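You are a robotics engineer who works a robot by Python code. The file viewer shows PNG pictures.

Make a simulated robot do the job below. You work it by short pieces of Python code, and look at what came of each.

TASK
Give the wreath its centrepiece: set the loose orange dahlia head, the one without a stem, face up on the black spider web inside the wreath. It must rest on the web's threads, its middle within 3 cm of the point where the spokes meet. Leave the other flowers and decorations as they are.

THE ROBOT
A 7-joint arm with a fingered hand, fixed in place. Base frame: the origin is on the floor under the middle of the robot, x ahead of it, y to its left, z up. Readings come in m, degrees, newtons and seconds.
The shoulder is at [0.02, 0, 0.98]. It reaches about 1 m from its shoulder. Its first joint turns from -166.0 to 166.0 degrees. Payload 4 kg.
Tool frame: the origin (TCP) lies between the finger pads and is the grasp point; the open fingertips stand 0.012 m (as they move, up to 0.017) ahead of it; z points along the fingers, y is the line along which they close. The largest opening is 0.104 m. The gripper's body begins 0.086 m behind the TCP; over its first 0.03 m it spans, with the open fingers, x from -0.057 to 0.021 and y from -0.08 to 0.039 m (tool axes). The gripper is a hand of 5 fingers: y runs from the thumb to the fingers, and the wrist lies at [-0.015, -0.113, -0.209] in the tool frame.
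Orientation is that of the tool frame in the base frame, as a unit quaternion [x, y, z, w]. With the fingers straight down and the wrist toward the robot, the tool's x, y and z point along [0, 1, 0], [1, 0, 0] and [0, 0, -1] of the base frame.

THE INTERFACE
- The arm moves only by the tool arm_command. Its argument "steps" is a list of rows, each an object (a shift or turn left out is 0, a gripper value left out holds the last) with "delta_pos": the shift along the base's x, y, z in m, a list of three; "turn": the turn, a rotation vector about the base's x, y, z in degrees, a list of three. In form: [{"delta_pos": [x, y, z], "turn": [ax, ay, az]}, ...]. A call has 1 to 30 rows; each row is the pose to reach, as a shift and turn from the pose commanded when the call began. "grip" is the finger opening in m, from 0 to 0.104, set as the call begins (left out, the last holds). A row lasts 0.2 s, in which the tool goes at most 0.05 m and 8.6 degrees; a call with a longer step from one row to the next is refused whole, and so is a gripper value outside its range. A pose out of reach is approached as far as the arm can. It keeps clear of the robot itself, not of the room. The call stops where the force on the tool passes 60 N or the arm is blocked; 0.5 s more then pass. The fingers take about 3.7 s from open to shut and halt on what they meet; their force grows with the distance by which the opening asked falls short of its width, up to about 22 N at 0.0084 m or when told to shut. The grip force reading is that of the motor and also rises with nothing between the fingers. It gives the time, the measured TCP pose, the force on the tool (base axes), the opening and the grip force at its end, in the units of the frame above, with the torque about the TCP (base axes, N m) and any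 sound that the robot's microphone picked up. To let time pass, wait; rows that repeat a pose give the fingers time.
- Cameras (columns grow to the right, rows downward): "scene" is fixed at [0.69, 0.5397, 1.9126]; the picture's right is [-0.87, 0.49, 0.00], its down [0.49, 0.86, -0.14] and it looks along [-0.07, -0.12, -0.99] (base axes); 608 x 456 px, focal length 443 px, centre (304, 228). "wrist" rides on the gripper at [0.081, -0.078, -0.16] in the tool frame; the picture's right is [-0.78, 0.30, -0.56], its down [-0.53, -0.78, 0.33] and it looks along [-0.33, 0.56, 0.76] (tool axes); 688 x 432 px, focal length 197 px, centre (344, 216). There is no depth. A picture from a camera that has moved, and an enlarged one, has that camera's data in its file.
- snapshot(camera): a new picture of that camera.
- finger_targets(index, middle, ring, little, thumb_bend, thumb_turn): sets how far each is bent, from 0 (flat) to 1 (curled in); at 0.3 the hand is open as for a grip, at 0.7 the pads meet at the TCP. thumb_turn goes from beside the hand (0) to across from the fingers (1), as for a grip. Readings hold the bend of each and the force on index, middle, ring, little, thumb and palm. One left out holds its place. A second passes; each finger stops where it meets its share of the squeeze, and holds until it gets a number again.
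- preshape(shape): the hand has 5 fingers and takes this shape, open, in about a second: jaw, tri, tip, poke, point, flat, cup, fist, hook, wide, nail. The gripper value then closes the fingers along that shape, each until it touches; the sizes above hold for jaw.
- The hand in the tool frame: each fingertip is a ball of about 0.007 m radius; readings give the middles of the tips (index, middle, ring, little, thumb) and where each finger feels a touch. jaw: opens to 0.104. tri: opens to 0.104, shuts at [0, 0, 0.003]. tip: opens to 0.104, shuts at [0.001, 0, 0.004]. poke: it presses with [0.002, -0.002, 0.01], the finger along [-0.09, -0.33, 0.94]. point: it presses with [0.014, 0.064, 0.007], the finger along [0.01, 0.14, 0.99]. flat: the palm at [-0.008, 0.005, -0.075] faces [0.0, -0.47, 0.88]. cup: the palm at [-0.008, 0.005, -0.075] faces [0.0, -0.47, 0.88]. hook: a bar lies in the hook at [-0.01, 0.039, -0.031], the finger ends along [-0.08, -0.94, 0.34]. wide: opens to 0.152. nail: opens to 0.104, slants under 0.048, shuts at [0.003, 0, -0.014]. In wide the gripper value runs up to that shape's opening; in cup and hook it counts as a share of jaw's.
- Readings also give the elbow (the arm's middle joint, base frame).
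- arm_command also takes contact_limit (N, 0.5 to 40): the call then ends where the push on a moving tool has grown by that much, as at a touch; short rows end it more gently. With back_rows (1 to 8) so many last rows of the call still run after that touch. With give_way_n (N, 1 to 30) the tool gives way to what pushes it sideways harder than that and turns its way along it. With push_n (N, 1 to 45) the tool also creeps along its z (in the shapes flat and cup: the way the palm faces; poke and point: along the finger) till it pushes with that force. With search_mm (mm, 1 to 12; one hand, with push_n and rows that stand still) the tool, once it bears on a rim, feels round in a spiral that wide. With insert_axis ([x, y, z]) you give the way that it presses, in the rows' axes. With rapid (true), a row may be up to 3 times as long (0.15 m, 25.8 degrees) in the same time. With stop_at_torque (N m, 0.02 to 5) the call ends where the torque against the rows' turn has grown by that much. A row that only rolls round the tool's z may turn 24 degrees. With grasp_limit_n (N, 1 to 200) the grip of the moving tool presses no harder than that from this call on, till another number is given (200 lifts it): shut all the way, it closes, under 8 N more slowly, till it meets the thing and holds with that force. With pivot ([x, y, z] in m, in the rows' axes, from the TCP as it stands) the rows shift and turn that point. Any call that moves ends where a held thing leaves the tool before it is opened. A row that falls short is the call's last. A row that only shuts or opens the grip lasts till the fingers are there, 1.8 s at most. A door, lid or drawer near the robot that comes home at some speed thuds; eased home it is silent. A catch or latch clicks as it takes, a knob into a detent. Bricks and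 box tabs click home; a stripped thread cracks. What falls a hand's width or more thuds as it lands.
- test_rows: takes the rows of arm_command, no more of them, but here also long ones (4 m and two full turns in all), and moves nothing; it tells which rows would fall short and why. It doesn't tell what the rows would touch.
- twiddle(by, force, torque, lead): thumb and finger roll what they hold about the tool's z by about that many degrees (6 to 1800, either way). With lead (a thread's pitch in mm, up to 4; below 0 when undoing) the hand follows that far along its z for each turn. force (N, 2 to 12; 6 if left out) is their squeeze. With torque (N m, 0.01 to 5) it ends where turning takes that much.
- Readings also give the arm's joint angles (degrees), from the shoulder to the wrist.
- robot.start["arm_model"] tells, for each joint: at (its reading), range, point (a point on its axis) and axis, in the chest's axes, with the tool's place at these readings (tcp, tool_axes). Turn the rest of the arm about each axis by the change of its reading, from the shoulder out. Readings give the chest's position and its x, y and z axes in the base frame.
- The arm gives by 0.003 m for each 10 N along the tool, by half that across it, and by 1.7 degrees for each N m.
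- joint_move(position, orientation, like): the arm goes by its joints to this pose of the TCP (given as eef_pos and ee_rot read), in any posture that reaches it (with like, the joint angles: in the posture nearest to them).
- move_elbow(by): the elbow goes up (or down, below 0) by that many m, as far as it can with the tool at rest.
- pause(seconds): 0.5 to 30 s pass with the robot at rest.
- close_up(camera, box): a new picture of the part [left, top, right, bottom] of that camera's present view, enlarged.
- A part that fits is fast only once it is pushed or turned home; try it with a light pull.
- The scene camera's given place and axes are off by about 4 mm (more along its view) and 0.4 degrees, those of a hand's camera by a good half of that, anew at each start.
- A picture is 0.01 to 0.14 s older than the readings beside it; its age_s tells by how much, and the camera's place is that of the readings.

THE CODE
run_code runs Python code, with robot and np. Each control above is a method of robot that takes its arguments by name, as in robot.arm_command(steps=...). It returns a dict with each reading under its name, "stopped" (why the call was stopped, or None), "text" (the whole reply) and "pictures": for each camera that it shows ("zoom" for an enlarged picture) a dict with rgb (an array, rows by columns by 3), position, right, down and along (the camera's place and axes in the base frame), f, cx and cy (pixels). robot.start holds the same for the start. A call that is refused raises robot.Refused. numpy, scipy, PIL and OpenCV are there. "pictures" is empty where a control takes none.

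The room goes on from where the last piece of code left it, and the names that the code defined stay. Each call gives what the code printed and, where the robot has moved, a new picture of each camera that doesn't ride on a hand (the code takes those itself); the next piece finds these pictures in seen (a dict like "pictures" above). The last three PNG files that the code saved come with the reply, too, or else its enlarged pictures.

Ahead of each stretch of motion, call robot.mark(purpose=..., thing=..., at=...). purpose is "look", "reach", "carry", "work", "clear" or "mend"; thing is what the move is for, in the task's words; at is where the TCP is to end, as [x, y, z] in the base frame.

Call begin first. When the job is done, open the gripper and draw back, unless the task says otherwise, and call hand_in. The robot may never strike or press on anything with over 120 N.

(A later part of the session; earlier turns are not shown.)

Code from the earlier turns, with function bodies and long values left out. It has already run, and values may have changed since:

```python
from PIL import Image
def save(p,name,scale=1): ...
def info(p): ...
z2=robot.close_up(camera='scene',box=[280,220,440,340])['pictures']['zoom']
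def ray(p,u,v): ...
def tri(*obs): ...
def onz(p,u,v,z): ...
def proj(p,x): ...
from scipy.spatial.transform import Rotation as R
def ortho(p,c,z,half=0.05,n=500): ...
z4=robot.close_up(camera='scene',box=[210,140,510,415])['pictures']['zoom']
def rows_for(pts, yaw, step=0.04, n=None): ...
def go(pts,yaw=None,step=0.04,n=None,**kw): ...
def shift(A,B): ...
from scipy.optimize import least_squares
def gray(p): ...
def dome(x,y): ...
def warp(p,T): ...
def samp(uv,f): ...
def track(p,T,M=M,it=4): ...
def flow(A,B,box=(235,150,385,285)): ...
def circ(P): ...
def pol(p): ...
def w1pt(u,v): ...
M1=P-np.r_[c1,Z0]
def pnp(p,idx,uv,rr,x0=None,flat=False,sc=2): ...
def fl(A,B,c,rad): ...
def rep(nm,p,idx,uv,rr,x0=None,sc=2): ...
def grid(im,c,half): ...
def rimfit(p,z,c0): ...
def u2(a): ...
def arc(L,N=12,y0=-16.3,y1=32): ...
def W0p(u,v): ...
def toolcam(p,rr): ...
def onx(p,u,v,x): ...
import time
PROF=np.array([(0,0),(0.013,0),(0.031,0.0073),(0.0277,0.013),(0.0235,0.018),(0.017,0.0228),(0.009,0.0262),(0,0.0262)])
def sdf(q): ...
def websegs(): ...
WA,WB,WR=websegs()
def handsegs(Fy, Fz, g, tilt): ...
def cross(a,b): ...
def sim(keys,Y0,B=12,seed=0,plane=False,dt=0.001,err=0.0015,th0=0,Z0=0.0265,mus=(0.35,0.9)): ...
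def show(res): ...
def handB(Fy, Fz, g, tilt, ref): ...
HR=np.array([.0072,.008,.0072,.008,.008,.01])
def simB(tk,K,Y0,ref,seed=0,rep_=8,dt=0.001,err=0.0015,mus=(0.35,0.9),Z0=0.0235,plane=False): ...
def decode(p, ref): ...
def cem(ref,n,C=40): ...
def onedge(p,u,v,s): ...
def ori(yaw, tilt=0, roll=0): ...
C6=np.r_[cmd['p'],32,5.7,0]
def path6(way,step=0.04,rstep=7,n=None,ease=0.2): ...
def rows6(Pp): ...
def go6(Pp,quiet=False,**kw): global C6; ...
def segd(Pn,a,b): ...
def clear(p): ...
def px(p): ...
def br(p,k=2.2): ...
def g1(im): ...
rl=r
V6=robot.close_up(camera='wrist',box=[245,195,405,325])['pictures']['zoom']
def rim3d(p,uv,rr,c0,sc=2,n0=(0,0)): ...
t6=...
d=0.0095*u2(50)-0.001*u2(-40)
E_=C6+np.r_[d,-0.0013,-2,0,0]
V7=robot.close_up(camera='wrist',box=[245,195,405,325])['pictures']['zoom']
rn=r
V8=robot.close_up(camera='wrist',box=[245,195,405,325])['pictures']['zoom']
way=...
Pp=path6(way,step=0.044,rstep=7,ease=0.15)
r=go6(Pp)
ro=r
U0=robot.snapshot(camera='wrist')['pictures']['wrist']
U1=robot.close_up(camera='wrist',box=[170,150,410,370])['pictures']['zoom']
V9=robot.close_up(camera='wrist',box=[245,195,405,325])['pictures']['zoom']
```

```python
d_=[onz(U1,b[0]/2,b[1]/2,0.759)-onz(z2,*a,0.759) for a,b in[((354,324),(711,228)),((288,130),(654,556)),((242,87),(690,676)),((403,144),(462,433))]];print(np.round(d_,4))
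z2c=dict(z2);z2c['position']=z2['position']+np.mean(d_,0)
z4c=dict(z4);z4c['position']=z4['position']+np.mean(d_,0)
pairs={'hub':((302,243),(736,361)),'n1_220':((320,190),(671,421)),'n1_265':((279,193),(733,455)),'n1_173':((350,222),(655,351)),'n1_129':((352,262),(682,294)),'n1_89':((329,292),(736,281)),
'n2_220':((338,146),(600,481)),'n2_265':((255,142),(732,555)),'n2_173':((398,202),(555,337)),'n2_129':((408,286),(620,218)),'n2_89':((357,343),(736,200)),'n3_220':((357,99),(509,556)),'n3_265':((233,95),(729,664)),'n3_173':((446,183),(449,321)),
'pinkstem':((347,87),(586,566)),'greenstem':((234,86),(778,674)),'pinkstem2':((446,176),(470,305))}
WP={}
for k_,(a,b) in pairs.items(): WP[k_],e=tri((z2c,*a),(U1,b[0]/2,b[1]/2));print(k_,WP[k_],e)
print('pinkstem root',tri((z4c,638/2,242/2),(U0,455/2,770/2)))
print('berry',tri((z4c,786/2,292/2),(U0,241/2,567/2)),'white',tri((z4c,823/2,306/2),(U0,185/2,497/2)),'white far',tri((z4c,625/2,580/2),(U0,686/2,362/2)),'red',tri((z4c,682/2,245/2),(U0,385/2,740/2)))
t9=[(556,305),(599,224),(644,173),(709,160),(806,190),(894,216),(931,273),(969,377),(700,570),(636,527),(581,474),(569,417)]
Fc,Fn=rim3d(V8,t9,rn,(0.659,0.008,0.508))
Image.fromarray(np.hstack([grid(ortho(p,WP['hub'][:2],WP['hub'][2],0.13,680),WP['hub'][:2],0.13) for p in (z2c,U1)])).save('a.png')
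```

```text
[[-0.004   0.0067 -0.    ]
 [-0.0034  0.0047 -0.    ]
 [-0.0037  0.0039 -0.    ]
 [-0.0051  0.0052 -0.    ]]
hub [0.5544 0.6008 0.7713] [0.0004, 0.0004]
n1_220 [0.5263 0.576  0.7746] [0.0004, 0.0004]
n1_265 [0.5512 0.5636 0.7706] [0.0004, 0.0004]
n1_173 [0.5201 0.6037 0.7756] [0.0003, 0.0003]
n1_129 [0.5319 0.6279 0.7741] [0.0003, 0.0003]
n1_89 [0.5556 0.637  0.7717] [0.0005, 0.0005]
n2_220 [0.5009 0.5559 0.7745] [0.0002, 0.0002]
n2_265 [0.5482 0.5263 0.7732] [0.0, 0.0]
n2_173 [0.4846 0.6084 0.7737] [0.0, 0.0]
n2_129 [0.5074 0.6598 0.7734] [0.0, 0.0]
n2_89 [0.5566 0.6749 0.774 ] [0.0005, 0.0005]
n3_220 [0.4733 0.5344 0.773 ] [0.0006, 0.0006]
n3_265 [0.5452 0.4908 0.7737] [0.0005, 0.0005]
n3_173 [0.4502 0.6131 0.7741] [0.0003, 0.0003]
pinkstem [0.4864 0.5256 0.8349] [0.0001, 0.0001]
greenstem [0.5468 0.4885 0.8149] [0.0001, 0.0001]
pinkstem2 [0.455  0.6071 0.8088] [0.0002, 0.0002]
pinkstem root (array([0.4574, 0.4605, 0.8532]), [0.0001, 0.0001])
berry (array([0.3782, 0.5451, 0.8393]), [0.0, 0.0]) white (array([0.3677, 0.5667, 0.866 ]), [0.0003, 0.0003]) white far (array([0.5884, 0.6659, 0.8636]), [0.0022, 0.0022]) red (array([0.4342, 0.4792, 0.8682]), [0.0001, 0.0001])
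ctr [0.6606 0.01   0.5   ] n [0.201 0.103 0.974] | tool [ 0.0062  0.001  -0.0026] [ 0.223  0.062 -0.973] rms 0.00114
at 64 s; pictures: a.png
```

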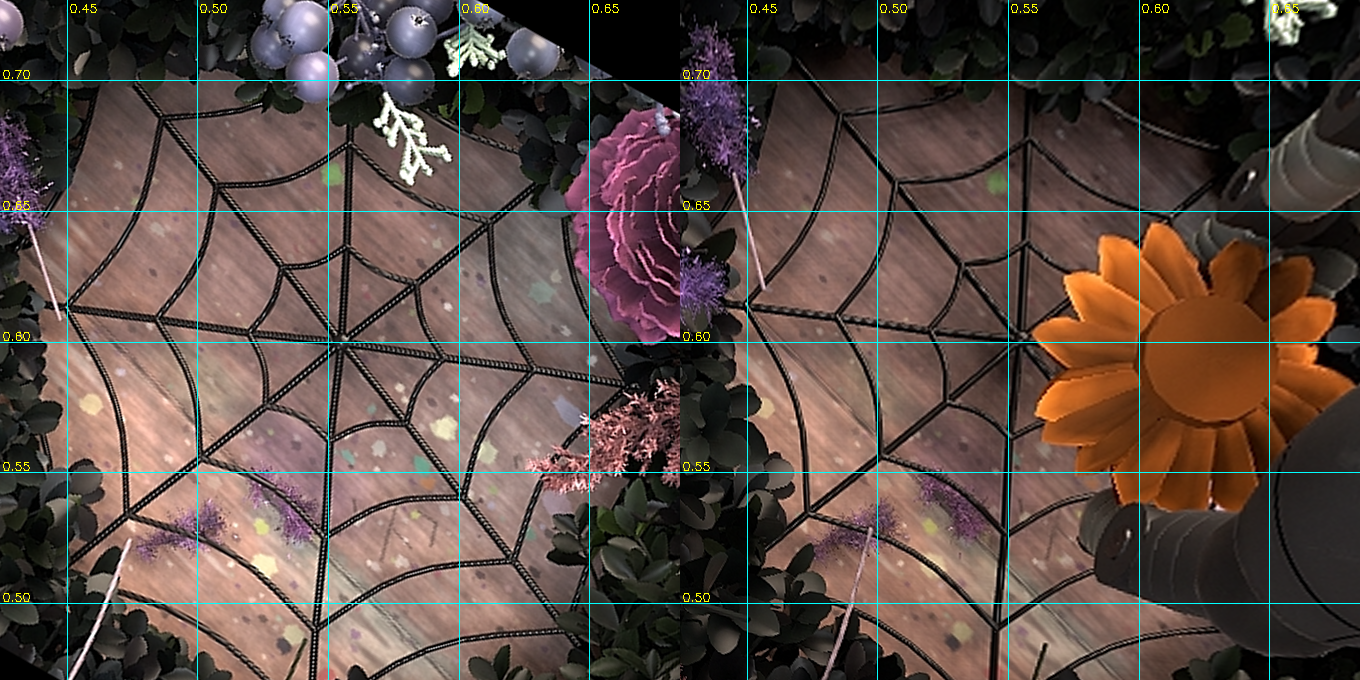

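```python
def simH(tk,K,seed=0,rep_=6,dt=0.001,err=0.002,gerr=0.0025,mus=(0.2,0.8),plane=False,state=None):
    C=len(K);B=C*rep_;K=np.repeat(K,rep_,0).copy();rng=np.random.default_rng(seed);m=0.005;Ib=m*np.array([2.3e-4,2.3e-4,3.8e-4])
    tl=lambda a:np.tile(a,(C,)+(1,)*(a.ndim-1));ls=lambda a,b:rng.permutation(np.linspace(a,b,rep_))
    hc=tl(ls(0.009,0.013));muh=tl(np.linspace(*mus,rep_));muw=tl(ls(.3,.9));off=tl(np.stack([ls(-err,err) for _ in range(3)],1))
    ge=np.zeros(B)
    dg=np.abs(np.diff(K[:,:,2],axis=1))
    for i in range(1,K.shape[1]):
        ge=np.where(dg[:,i-1]>1e-5,tl(ls(-gerr,gerr)),ge);K[:,i,2]+=ge;K[:,i,0]+=ge/2
    com=np.c_[0*hc,0*hc,hc]
    if state is None:
        k0=K[:,0];a=np.radians(k0[:,3]);y=0.0005-(0.0065+0.5*k0[:,2]);z=0.0035+0.011
        Rm=R.from_euler('x',(np.pi+a)[:,None]).as_matrix();x=np.c_[tl(ls(0,0.002)),k0[:,0]+np.cos(a)*y-np.sin(a)*z,k0[:,1]+np.sin(a)*y+np.cos(a)*z]+off+Rm[:,:,2]*(hc-0.0073)[:,None]
    else:
        Rm=np.tile(state[1],(B,1,1));x=np.array(state[0])+Rm[:,:,2]*(hc-0.0073)[:,None]
    v=np.zeros((B,3));w=np.zeros((B,3))
    nw=0 if plane else len(WA);zp=0 if plane else -0.016;nP=len(PROF)-2;N=6+nw;s_=np.zeros((B,N+2*nP,3));k=150;Rr=np.r_[HR,WR[:nw]];log=[];ki=1;prev=None;fmax=np.zeros(B)
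    A=np.zeros((B,N,3));E=np.zeros((B,N,3));A[:,6:]=WA[:nw];E[:,6:]=(WB-WA)[:nw];tt=np.full((B,N),.5);ts=np.linspace(0,1,7)
    for it in range(int(round(tk[-1]/dt))+1):
        t=it*dt;i=min(np.searchsorted(tk,t,'right'),len(tk)-1);a=(t-tk[i-1])/(tk[i]-tk[i-1]);kk=K[:,i-1]*(1-a)+K[:,i]*a
        a_,b_=handB(*kk.T,1);A[:,:6]=a_+off[:,None];E[:,:6]=b_-a_;hv=np.zeros((B,6,3)) if prev is None else (a_-prev)/dt;prev=a_
        if it%12==0:
            qa=(A-x[:,None])@Rm+com[:,None];qe=E@Rm;d=sdf(qa[:,:,None]+ts[:,None]*qe[:,:,None])[0];act=d.min(2)-Rr<0.004
            new=act if it==0 else act&~old;tt[new]=ts[d.argmin(2)][new];old=act;bi,si=np.nonzero(act);s_[:,:N][~act]=0
        Rb=Rm[bi];qa=np.einsum('nj,njk->nk',A[bi,si]-x[bi],Rb)+com[bi];qe=np.einsum('nj,njk->nk',E[bi,si],Rb)
        tc=np.clip(tt[bi,si][:,None]+np.array([0,-1,1])*(0.012,0.06,0.25)[it%3],0,1);q=qa[:,None]+tc[...,None]*qe[:,None]
        d,n2,r_=sdf(q);j=d.argmin(1);ar=np.arange(len(j));d,n2,r_,q=d[ar,j],n2[ar,j],r_[ar,j],q[ar,j];tt[bi,si]=tc[ar,j]
        nl=np.c_[n2[:,:1]*q[:,:2]/np.maximum(r_,1e-6)[:,None],n2[:,1]];n=-np.einsum('njk,nk->nj',Rb,nl);c=np.einsum('njk,nk->nj',Rb,q-nl*d[:,None]-com[bi]);pen=Rr[si]-d;b2,s2=bi,si
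        if plane:
            dl=-Rm[:,2,:2]+[1e-9,0];dl/=np.linalg.norm(dl,axis=1,keepdims=True)
            pl=np.concatenate([np.concatenate([sg*dl[:,None]*PROF[None,1:-1,:1],np.broadcast_to(PROF[None,1:-1,1:],(B,nP,1))],-1) for sg in(1,-1)],1)
            c2=(pl-com[:,None])@Rm.transpose(0,2,1);p2=zp-(c2[...,2]+x[:,2:]);pb,ps=np.nonzero(p2>-0.0005)
            c=np.r_[c,c2[pb,ps]];pen=np.r_[pen,p2[pb,ps]];n=np.r_[n,np.tile([0,0,1.],(len(pb),1))];b2=np.r_[bi,pb];s2=np.r_[si,ps+N]
        ish=s2<6;vr=v[b2]+cross(w[b2],c)-np.where(ish[:,None],hv[b2,np.minimum(s2,5)],0);vn=(vr*n).sum(-1);fn=np.where(pen>0,np.maximum(k*pen-0.25*vn,0),0)
        vt=vr-vn[:,None]*n;s=s_[b2,s2]+vt*dt;s-=(s*n).sum(-1,keepdims=True)*n
        ft=-k*s-0.1*vt;sc=np.minimum(1,np.where(ish,muh[b2],muw[b2])*fn/(np.linalg.norm(ft,axis=-1)+1e-12))[:,None];s_[b2,s2]=s*sc
        F=fn[:,None]*n+ft*sc;Tq=cross(c,F);sm=lambda Z:np.stack([np.bincount(b2,Z[:,j],B) for j in range(3)],1)
        v+=dt*(sm(F)/m+[0,0,-9.81]);w+=dt*np.einsum('bij,bj->bi',Rm,np.einsum('bji,bj->bi',Rm,sm(Tq))/Ib);w*=1-1.5*dt
        if t<0.08: v*=0.85;w*=0.85
        x=x+dt*v;Rm=R.from_rotvec(w*dt).as_matrix()@Rm
        if it%20==19: fmax=np.maximum(fmax,np.bincount(b2,fn*ish,B))
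        if ki<len(tk) and t>=tk[ki]-1e-9:
            a=Rm[:,:,2];log.append((np.degrees(np.arctan2(-a[:,1],-a[:,2])+np.pi/2)%360-90,np.degrees(np.arcsin(np.clip(a[:,0],-1,1))),x.copy(),fmax.copy()));ki+=1
    up=Rm[:,2,2];dist=np.hypot(x[:,0],x[:,1])
    score=np.clip(up,-0.8,1)+1.0*(up>0.9)-8*np.minimum(dist,0.1)-0.25*np.clip(fmax-0.5,0,6)
    return score.reshape(C,rep_),(log,muh,muw)
def lim(k):
    ytcp=k[...,0]-(0.0065+0.5*k[...,2]);k[...,3]=np.clip(k[...,3],-np.interp(ytcp,[-0.05,-0.034,-0.025,-0.005,0.015],[25,22,20,15,10]),2)
    k[...,1]=np.maximum(k[...,1],0.0105);return k
def decH(p):
    k=p.reshape(-1,5,4).copy();k[...,:3]*=1e-3;k[...,2]=np.clip(k[...,2],0.02,0.09);k[:,0,2]=0.044
    k[:,3,2]=k[:,4,2]
    last=np.tile([0.042,0.012,0.085,-15],(len(k),1))
    return lim(np.concatenate([k[:,:1],k,last[:,None],last[:,None]],1))
tkH=np.array([0,0.15,0.75,1.3,1.8,2.25,2.75,3.0])
SH={'m':np.array([[-25,10.5,44,-18],[-10,11,60,-18],[-30,11,40,-22],[-30,12,32,-25],[-14,14,32,-22]],float).ravel(),'s':np.tile([5,2.5,5,5.],5)}
def cemH(n,C=36):
    for g in range(n):
        Pp=SH['m']+SH['s']*np.random.randn(C,20);Pp[0]=SH['m'];K=decH(Pp);sd=np.random.randint(1e6)
        a=simH(tkH,K,seed=sd)[0].mean(1);b=simH(tkH,K,seed=sd,rep_=3,plane=True)[0].mean(1)
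        m_=0.75*a+0.25*b-1.0*np.abs(np.diff(K[...,:3],axis=1)).sum((1,2))-0.002*np.abs(np.diff(K[...,3],axis=1)).sum(1);e=np.argsort(-m_)[:7]
        print('mean cand',a[0].round(2),b[0].round(2),'best',m_[e[:3]].round(2),'avg',a.mean().round(2),b.mean().round(2))
        SH['s']=0.6*SH['s']+0.4*Pp[e].std(0);SH['m']=Pp[e].mean(0)
t0=time.time();show(simH(tkH,decH(SH['m']),rep_=10)[1]);cemH(6);print(time.time()-t0)
K=decH(SH['m']);print((K[0]*[1e3,1e3,1e3,1]).round());sc,res=simH(tkH,K,seed=3,rep_=18);show(res);print(simH(tkH,K,seed=3,rep_=18,plane=True)[0].round(1))
```

```text
muh [0.2  0.27 0.33 0.4  0.47 0.53 0.6  0.67 0.73 0.8 ] muw [0.43 0.9  0.5  0.7  0.3  0.57 0.83 0.77 0.63 0.37]
1 tilt [59 39 38 33 23 22 22 20 21 20] side 25.0 Y [-55 -54 -52 -53 -53 -53 -54 -49 -54 -49] Zmed 31.0 F 1.54
2 tilt [153  70  68  38   8  25  20  34  19  26] side 47.0 Y [-37 -55 -53 -53 -49 -50 -52 -46 -48 -45] Zmed 20.0 F 1.54
3 tilt [127  74  70  41 -18  42  38  38  23  37] side 33.0 Y [-45 -55 -53 -54 -58 -56 -57 -52 -59 -54] Zmed 18.0 F 2.53
4 tilt [128 101 100 119 -24  47  43  44 -18  43] side 26.0 Y [-45 -50 -49 -45 -60 -53 -55 -49 -73 -50] Zmed 20.0 F 2.72
5 tilt [143 142 142 141 -21 142  93 141 -18  41] side 16.0 Y [-39 -38 -38 -39 -46 -38 -39 -30 -73 -34] Zmed 17.0 F 2.72
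6 tilt [159 156 159 155 -11 158  99 180 -18  36] side 14.0 Y [-34 -34 -34 -35 -44 -34 -37 -22 -73 -21] Zmed 13.0 F 2.72
7 tilt [159 156 159 155 -11 158  99 180 -18  35] side 14.0 Y [-34 -34 -34 -35 -44 -34 -37 -22 -73 -21] Zmed 13.0 F 2.72
X [-10.   6.  11.  -6.  -8.   8.   0.  -5.  18.   3.]
mean cand -0.09 -0.44 best [ 0.08 -0.06 -0.09] avg -0.48 -0.7
mean cand 0.03 -1.42 best [0.54 0.25 0.24] avg -0.08 -0.8
mean cand 1.0 0.33 best [0.59 0.5  0.46] avg 0.21 0.25
mean cand 0.18 -0.46 best [0.6  0.6  0.15] avg -0.25 -0.05
mean cand 0.44 0.42 best [1.27 0.79 0.66] avg 0.18 -0.42
mean cand 1.08 0.68 best [0.98 0.87 0.78] avg 0.48 -0.15
38.55677151679993
[[-23.  10.  44. -11.]
 [-23.  10.  44. -11.]
 [-15.  12.  59.  -6.]
 [-33.  11.  39. -15.]
 [-28.  10.  28. -25.]
 [-13.  14.  28. -22.]
 [ 42.  12.  85. -15.]
 [ 42.  12.  85. -15.]]
muh [0.2  0.24 0.27 0.31 0.34 0.38 0.41 0.45 0.48 0.52 0.55 0.59 0.62 0.66 0.69 0.73 0.76 0.8 ] muw [0.37 0.79 0.72 0.55 0.51 0.9  0.41 0.76 0.69 0.48 0.44 0.58 0.3  0.62 0.65 0.34 0.83 0.86]
1 tilt [39 32 31 29 29 28 30 17 16 14 13 13 13 15 15 13 13 13] side 26.0 Y [-57 -53 -56 -54 -54 -53 -55 -51 -52 -52 -49 -52 -51 -49 -51 -50 -51 -53] Zmed 29.0 F 1.6
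2 tilt [25 49 46 39 47 28 26 24 25  0 12 14 16  9 21 17 18 12] side 42.0 Y [-56 -59 -59 -60 -57 -56 -58 -54 -53 -61 -52 -55 -53 -54 -54 -52 -55 -57] Zmed 16.0 F 1.6
3 tilt [46 50 45 49 48 55 52 35 63 51 34 36 35 34 35 29 32 38] side 39.0 Y [-60 -58 -60 -59 -58 -58 -61 -57 -62 -59 -56 -59 -58 -55 -59 -56 -57 -60] Zmed 17.0 F 1.95
4 tilt [ 96  91 111  95  87  90 104 128 109  87 111 141  46  48  69  41  47  58] side 26.0 Y [-47 -44 -50 -46 -45 -45 -48 -42 -47 -44 -39 -36 -51 -48 -47 -49 -51 -50] Zmed 25.0 F 3.52
5 tilt [136 134 133 135 144 133 143 128 145 136 152 135  46  48 134  41  49  59] side 33.0 Y [-35 -30 -38 -34 -36 -30 -39 -28 -38 -30 -29 -31 -34 -31 -31 -32 -34 -35] Zmed 19.0 F 3.55
6 tilt [159 180 179 176 158 180 159 180 158 181 166 181  34  49 180  -1  58   8] side 62.0 Y [-33 -17 -24 -25 -32 -16 -35 -14 -34 -23 -26 -18 -24 -25 -18 -30 -31 -36] Zmed 12.0 F 3.55
7 tilt [159 180 180 180 158 180 159 180 158 180 166 181  34  48 180 -18  58   8] side 62.0 Y [-33 -17 -24 -24 -32 -16 -35 -14 -34 -22 -26 -19 -24 -25 -18 -37 -31 -36] Zmed 12.0 F 3.55
X [ -0.   1.  -5.   1.   0.   1.  10.  -5. -11.  -1. -21.  -9.   9.  12.   4.   2.  13.  20.]
[[ 1.6 -1.5  1.8  1.7 -0.6  1.6 -0.9  1.7 -1.2 -1.2 -1.4 -1.5 -1.3 -0.9 -1.3 -1.5 -1.5 -1.4]]
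at 64 s; pictures: none, as the robot has not moved
```

```python
HUB=onz(U1,736/2,361/2,0.7735);YAW=62.6;eY=np.r_[u2(YAW),0];eX=np.r_[u2(YAW+90),0];print(HUB)
o3=(C6[:3]-np.array(ro['eef_pos']))*0.5
tp_=HUB-0.0465*eY-0.002*eX+o3
robot.mark(purpose='carry',thing='loose orange dahlia head',at=[float(tp_[0]),float(tp_[1]),0.79])
r=go6(path6([np.r_[tp_[:2],0.806,YAW,-2,2]],step=0.022,ease=0.3));rp=r
U2=robot.close_up(camera='wrist',box=[220,170,420,350])['pictures']['zoom'];save(br(U2,1.3),'a.png',2)
save(robot.snapshot(camera='wrist')['pictures']['wrist'],'b.png',2)
Image.fromarray(np.hstack([grid(ortho(p,HUB[:2],0.7735,0.11,680),HUB[:2],0.11) for p in (U1,U2)])).save('c.png')
```

```text
[0.55339349 0.60058347 0.7735    ]
t: 66.2
eef_pos: [0.5327, 0.5569, 0.8054]
ee_rot: [0.236, 0.971, -0.012, -0.02]
force: [0.3, 0.4, -0.1]
ft_torque: [0.0, 0.0, 0.01]
opening: 0.0429
grasp_force: 0.1
shape: tri
bend: [0.54, 0.54, 0.96, 0.97, 0.52, 1.0]
finger forces: [0.5, 0.1, 0.0, 0.0, 0.5, 0.0]
fingertips: [[0.0093, 0.028, 0.0043], [-0.0088, 0.0283, 0.0047], [-0.0252, -0.0071, -0.0559], [-0.0363, -0.0076, -0.0623], [0.0007, -0.0312, 0.0038]]
touch: [[0.0096, 0.028, -0.0099], -, -, -, [0.0018, -0.0287, -0.0123]]
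joint angles: [-28.1, 61.3, 32.1, 58.3, -22.0, 33.0, -10.2]
elbow: [0.3141, 0.1566, 1.1594]
joints allow a turn about the tool's z of: [100.0, -60.0]
chest position: [-0.0009, 0.0005, 0.9812]
chest axes: [[1.0, 0.0, 0.0], [0.0, 1.0, 0.0], [0.0, 0.0, 1.0]]
at 66 s; pictures: scene, a.png, b.png, c.png
```

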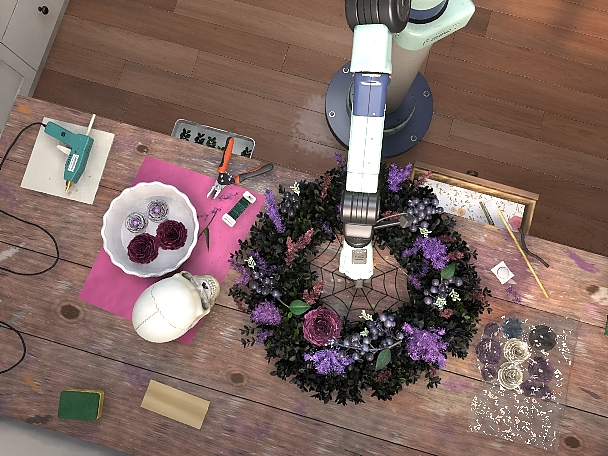

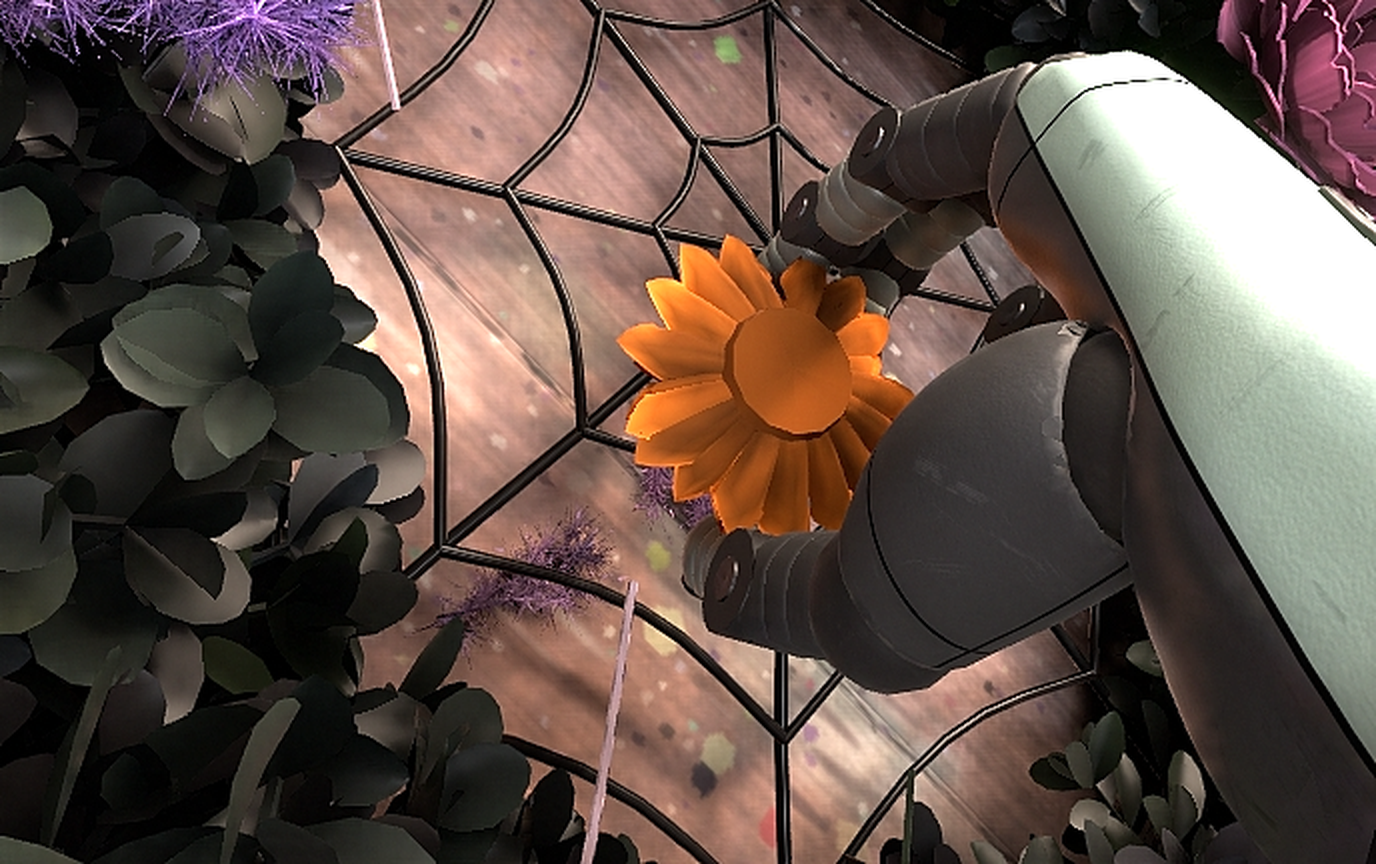

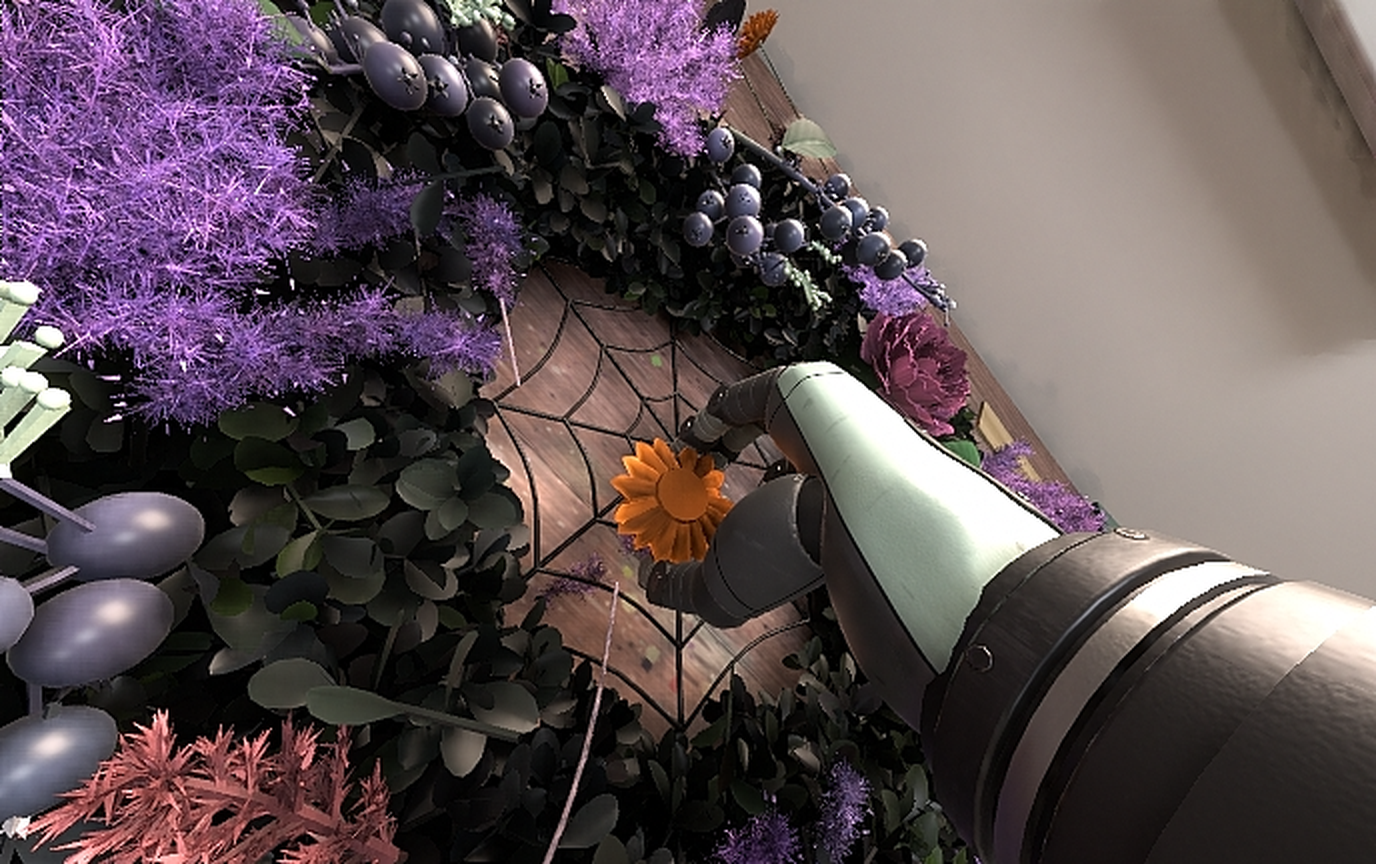

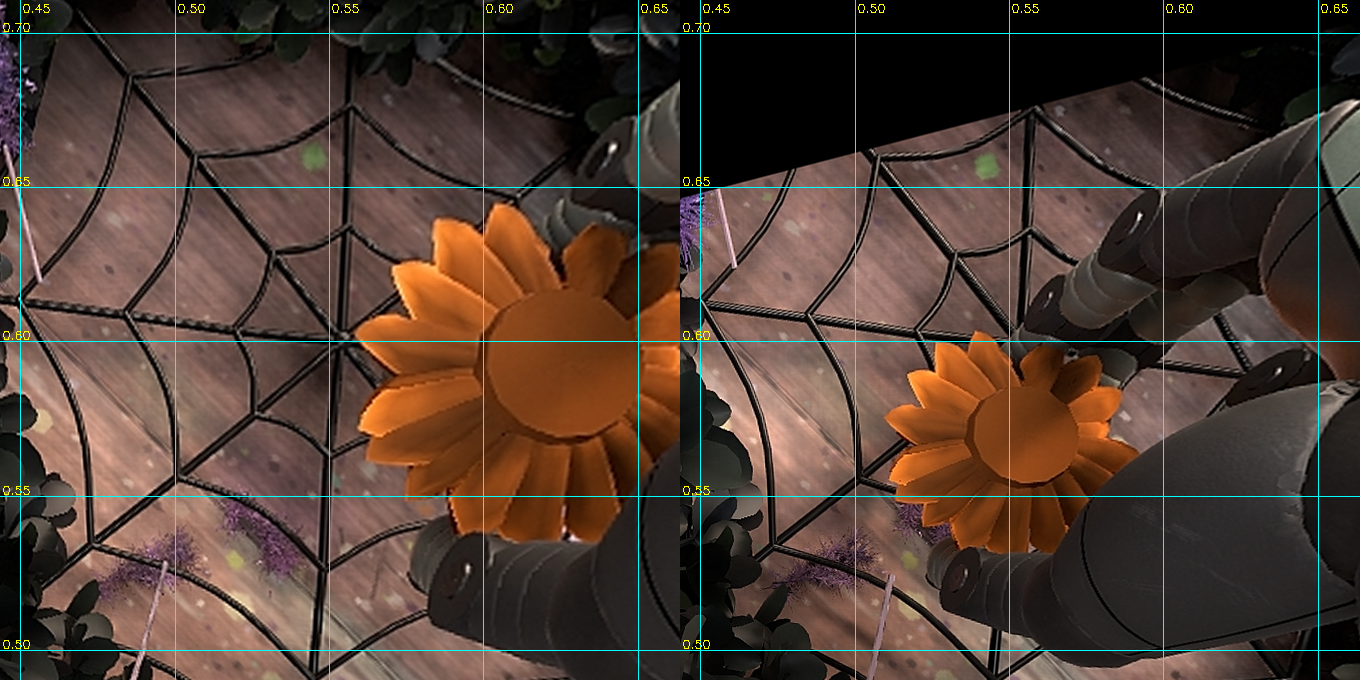

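```python
HUB=HUB+[0.0004,-0.0004,0]
Pp=np.array([np.r_[C6[:2],z,YAW,-2,2] for z in (0.801,0.797,0.794,0.792,0.791)])
r=go6(Pp,contact_limit=2.0)
r=robot.arm_command(steps=[{}],grip=0.069);print(r['text']);rq=r
BX=[245,190,405,330]
U3=robot.close_up(camera='wrist',box=BX)['pictures']['zoom'];save(br(U3,1.3),'a.png',2)
```

```text
t: 67.7
eef_pos: [0.5334, 0.5569, 0.791]
ee_rot: [0.237, 0.971, -0.012, -0.02]
force: [-1.1, -0.4, -0.1]
ft_torque: [0.01, 0.03, -0.01]
opening: 0.0429
grasp_force: 0.4
shape: tri
bend: [0.54, 0.54, 0.96, 0.97, 0.52, 1.0]
finger forces: [0.5, 0.0, 0.1, 0.1, 0.6, 0.0]
fingertips: [[0.0093, 0.028, 0.0043], [-0.0088, 0.0283, 0.0047], [-0.0252, -0.0071, -0.0559], [-0.0363, -0.0076, -0.0623], [0.0007, -0.0312, 0.0038]]
touch: [[0.0083, 0.0281, -0.0108], -, -, -, [0.0021, -0.0286, -0.0122]]
joint angles: [-28.1, 62.3, 31.7, 58.8, -22.1, 31.5, -10.3]
elbow: [0.3195, 0.1612, 1.1574]
joints allow a turn about the tool's z of: [100.0, -60.0]
chest position: [-0.0009, 0.0005, 0.9812]
chest axes: [[1.0, 0.0, 0.0], [0.0, 1.0, 0.0], [0.0, 0.0, 1.0]]
t: 68.8
eef_pos: [0.5334, 0.557, 0.7912]
ee_rot: [0.237, 0.971, -0.012, -0.019]
force: [0.4, -0.5, -0.9]
mean force: [-0.14, -0.16, -0.34]
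ft_torque: [0.01, -0.05, -0.03]
opening: 0.0675
grasp_force: 0.1
shape: tri
bend: [0.43, 0.44, 0.95, 0.96, 0.45, 0.99]
finger forces: [0.1, 0.0, 0.0, 0.0, 0.0, 0.0]
fingertips: [[0.0093, 0.0421, 0.0036], [-0.0085, 0.0416, 0.0043], [-0.0252, -0.0071, -0.0559], [-0.0357, -0.0083, -0.0616], [0.0002, -0.0419, 0.0029]]
joint angles: [-28.1, 62.3, 31.7, 58.8, -22.1, 31.5, -10.3]
elbow: [0.318, 0.1584, 1.1566]
joints allow a turn about the tool's z of: [100.0, -60.0]
chest position: [-0.0009, 0.0005, 0.9812]
chest axes: [[1.0, 0.0, 0.0], [0.0, 1.0, 0.0], [0.0, 0.0, 1.0]]
at 69 s; pictures: scene, a.png
```

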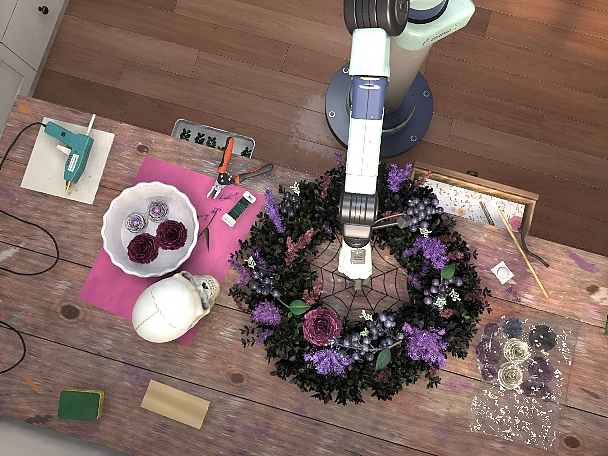

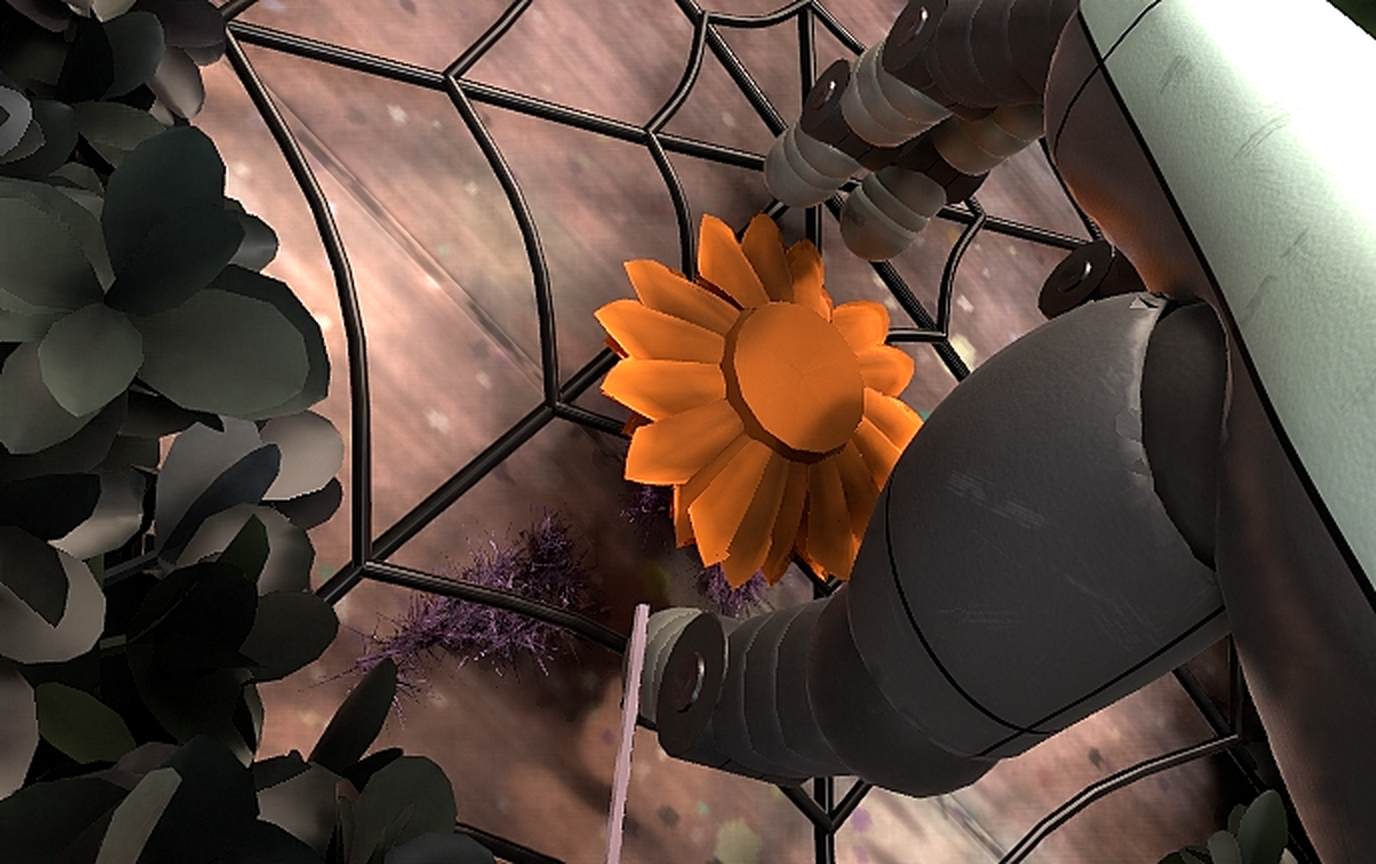

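```python
def cell(p): return np.array([(p-HUB)@eX,(p-HUB)@eY,p[2]-0.7751])
def celld(n): return np.array([n@eX,n@eY,n[2]])
def backfit(p,uv,disc,rr,c0,n0=(0,0),sc=2,hd=0.0073):
    rs=[ray(p,u/sc,v/sc) for u,v in uv];o=rs[0][0];D=np.array([d for _,d in rs])
    def res(x):
        n=R.from_rotvec([x[3],x[4],0]).apply([0,0,1.]);Pn=o+D*(((x[:3]-o)@n)/(D@n))[:,None];Pn=x[:3]+0.0321*(Pn-x[:3])/np.linalg.norm(Pn-x[:3],axis=1,keepdims=True)
        return np.r_[(proj(p,Pn)-np.array(uv)/sc).ravel(),2*(proj(p,x[:3]+hd*n)-np.array(disc)/sc)]
    s=least_squares(res,list(c0)+list(n0),x_scale=[.01,.01,.01,.3,.3]);n=R.from_rotvec([s.x[3],s.x[4],0]).apply([0,0,1.]);Ri=R.from_quat(rr['ee_rot']).inv()
    print('ctr',s.x[:3].round(4),'n',n.round(3),'| cell',cell(s.x[:3]).round(4),celld(n).round(3),'| tool',Ri.apply(s.x[:3]-rr['eef_pos']).round(4),'rms',s.fun.std().round(2));return s.x[:3],n
backfit(V6,t6,(741,364),rl,(0.656,0.008,0.47))
tu3=[(594,316),(624,262),(704,214),(764,213),(808,240),(884,306),(914,368),(832,584),(777,584),(735,589),(706,566),(626,478),(600,386)]
Fc,Fn=backfit(U3,tu3,(799,377),rq,(0.533,0.558,0.792))
def tips(rr): return [cell(R.from_quat(rr['ee_rot']).apply(rr['fingertips'][i])+rr['eef_pos']).round(4) for i in (0,1,4)]
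print(tips(rq))
for nm,a in[('n2_220',(551,407)),('n3_220',(363,569)),('n3_265',(825,825)),('n1_173',(650,134)),('n2_173',(450,82)),('n1_129',(704,20))]: print(nm,cell(onz(U3,a[0]/2,a[1]/2,0.7735)).round(4),cell(onz(U1,pairs[nm][1][0]/2,pairs[nm][1][1]/2,0.7735)).round(4))
```

```text
ctr [0.6563 0.0071 0.4691] n [-0.022  0.018  1.   ] | cell [-0.3639 -0.4794 -0.306 ] [0.028 0.006 1.   ] | tool [ 0.0104 -0.0038 -0.0001] rms 1.94
ctr [0.5358 0.5563 0.7823] n [0.075 0.135 0.988] | cell [-0.0043 -0.0472  0.0072] [-0.004  0.154  0.988] | tool [-0.0028  0.0008  0.0088] rms 1.49
[array([ 0.0076, -0.0058,  0.0114]), array([-0.0101, -0.0063,  0.0102]), array([-0.0015, -0.0897,  0.0146])]
n2_220 [ 0.0261 -0.0645 -0.0016] [ 0.0263 -0.0636 -0.0016]
n3_220 [ 0.0403 -0.0967 -0.0016] [ 0.0409 -0.096  -0.0016]
n3_265 [-0.0423 -0.1021 -0.0016] [-0.043  -0.1014 -0.0016]
n1_173 [ 0.0311 -0.0133 -0.0016] [ 0.0311 -0.0118 -0.0016]
n2_173 [ 0.0646 -0.0254 -0.0016] [ 0.0652 -0.0245 -0.0016]
n1_129 [ 0.0314  0.0141 -0.0016] [ 0.0324  0.015  -0.0016]
at 69 s; pictures: none, as the robot has not moved
```

```python
def pnpD(p,idx,uv,rr,disc=None,inits=None,c0=None,sc=2):
    uv=np.array(uv,float)/sc;Mx=M1[idx]-[0,0,0.0073]
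    if disc is not None: Mx=np.r_[Mx,[[0,0,-0.0073]]];uv=np.r_[uv,[np.array(disc)/sc]]
    best=None
    for R0 in inits or [R.from_euler('z',a,degrees=True)*R.from_euler('x',179,degrees=True) for a in range(0,360,60)]:
        s=least_squares(lambda x:(proj(p,(R.from_rotvec(x[:3])*R0).apply(Mx)+x[3:])-uv).ravel(),[0,0,0]+list(rr['eef_pos'] if c0 is None else c0),x_scale=[1,1,1,.03,.03,.03],loss='soft_l1')
        if best is None or s.cost<best[0].cost: best=(s,R.from_rotvec(s.x[:3])*R0)
    s,Rf=best;t=s.x[3:];a=celld(Rf.apply([0,0,1]))
    print('rim ctr',t.round(4),'cell',cell(t).round(4),'face dir',a.round(3),'tool',R.from_quat(rr['ee_rot']).inv().apply(t-rr['eef_pos']).round(4),'res',np.linalg.norm(s.fun.reshape(-1,2),axis=1).round(1));return Rf,t
pnpD(V6,[12,11,10,9,8,7,6,5,4,3,2,1,0,14,13],t6[:13]+[(512,464),(507,421)],rl,(741,364))
pnpD(V6,[12,11,10,9,8,7,6,5,4,3,2,1,0,14,13],t6[:13]+[(512,464),(507,421)],rl)
iu=[10,9,8,7,6,5,4,0,14,13,12,11];uu=[(594,316),(624,262),(704,214),(764,213),(808,240),(884,306),(914,368),(838,584),(735,589),(706,566),(626,478),(600,386)]
Rf,Fc=pnpD(U3,iu,uu,rq,(799,377));pnpD(U3,iu,uu,rq)
save(br(robot.close_up(camera='wrist',box=[290,215,385,295])['pictures']['zoom'],1.4),'a.png',2)
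save(robot.close_up(camera='scene',box=[320,225,400,300])['pictures']['zoom'],'b.png',2)
```

```text
rim ctr [0.6561 0.0076 0.4704] cell [-0.3636 -0.479  -0.3047] face dir [-0.005  0.008 -1.   ] tool [ 0.0107 -0.0043 -0.0014] res [0.6 1.1 0.9 0.5 1.3 0.9 0.1 1.6 1.2 0.5 1.7 1.  0.7 0.8 0.8 2.8]
rim ctr [0.6561 0.0077 0.4706] cell [-0.3635 -0.479  -0.3045] face dir [-0.001  0.01  -1.   ] tool [ 0.0108 -0.0043 -0.0016] res [0.6 0.8 1.1 0.6 1.3 0.9 0.1 1.7 1.3 0.6 1.4 0.8 0.7 1.  0.6]
rim ctr [0.5337 0.5549 0.787 ] cell [-0.003  -0.0494  0.0119] face dir [ 0.003 -0.2   -0.98 ] tool [-0.0013 -0.0016  0.0043] res [1.1 1.  0.5 2.3 0.5 1.  3.6 6.5 2.  0.8 0.4 1.8 1.8]
rim ctr [0.5335 0.5549 0.7875] cell [-0.0028 -0.0496  0.0124] face dir [ 0.001 -0.205 -0.979] tool [-0.0012 -0.0018  0.0037] res [1.3 0.9 0.4 2.3 0.4 1.2 3.4 7.2 1.5 0.4 0.3 1.6]
at 69 s; pictures: a.png, b.png
```

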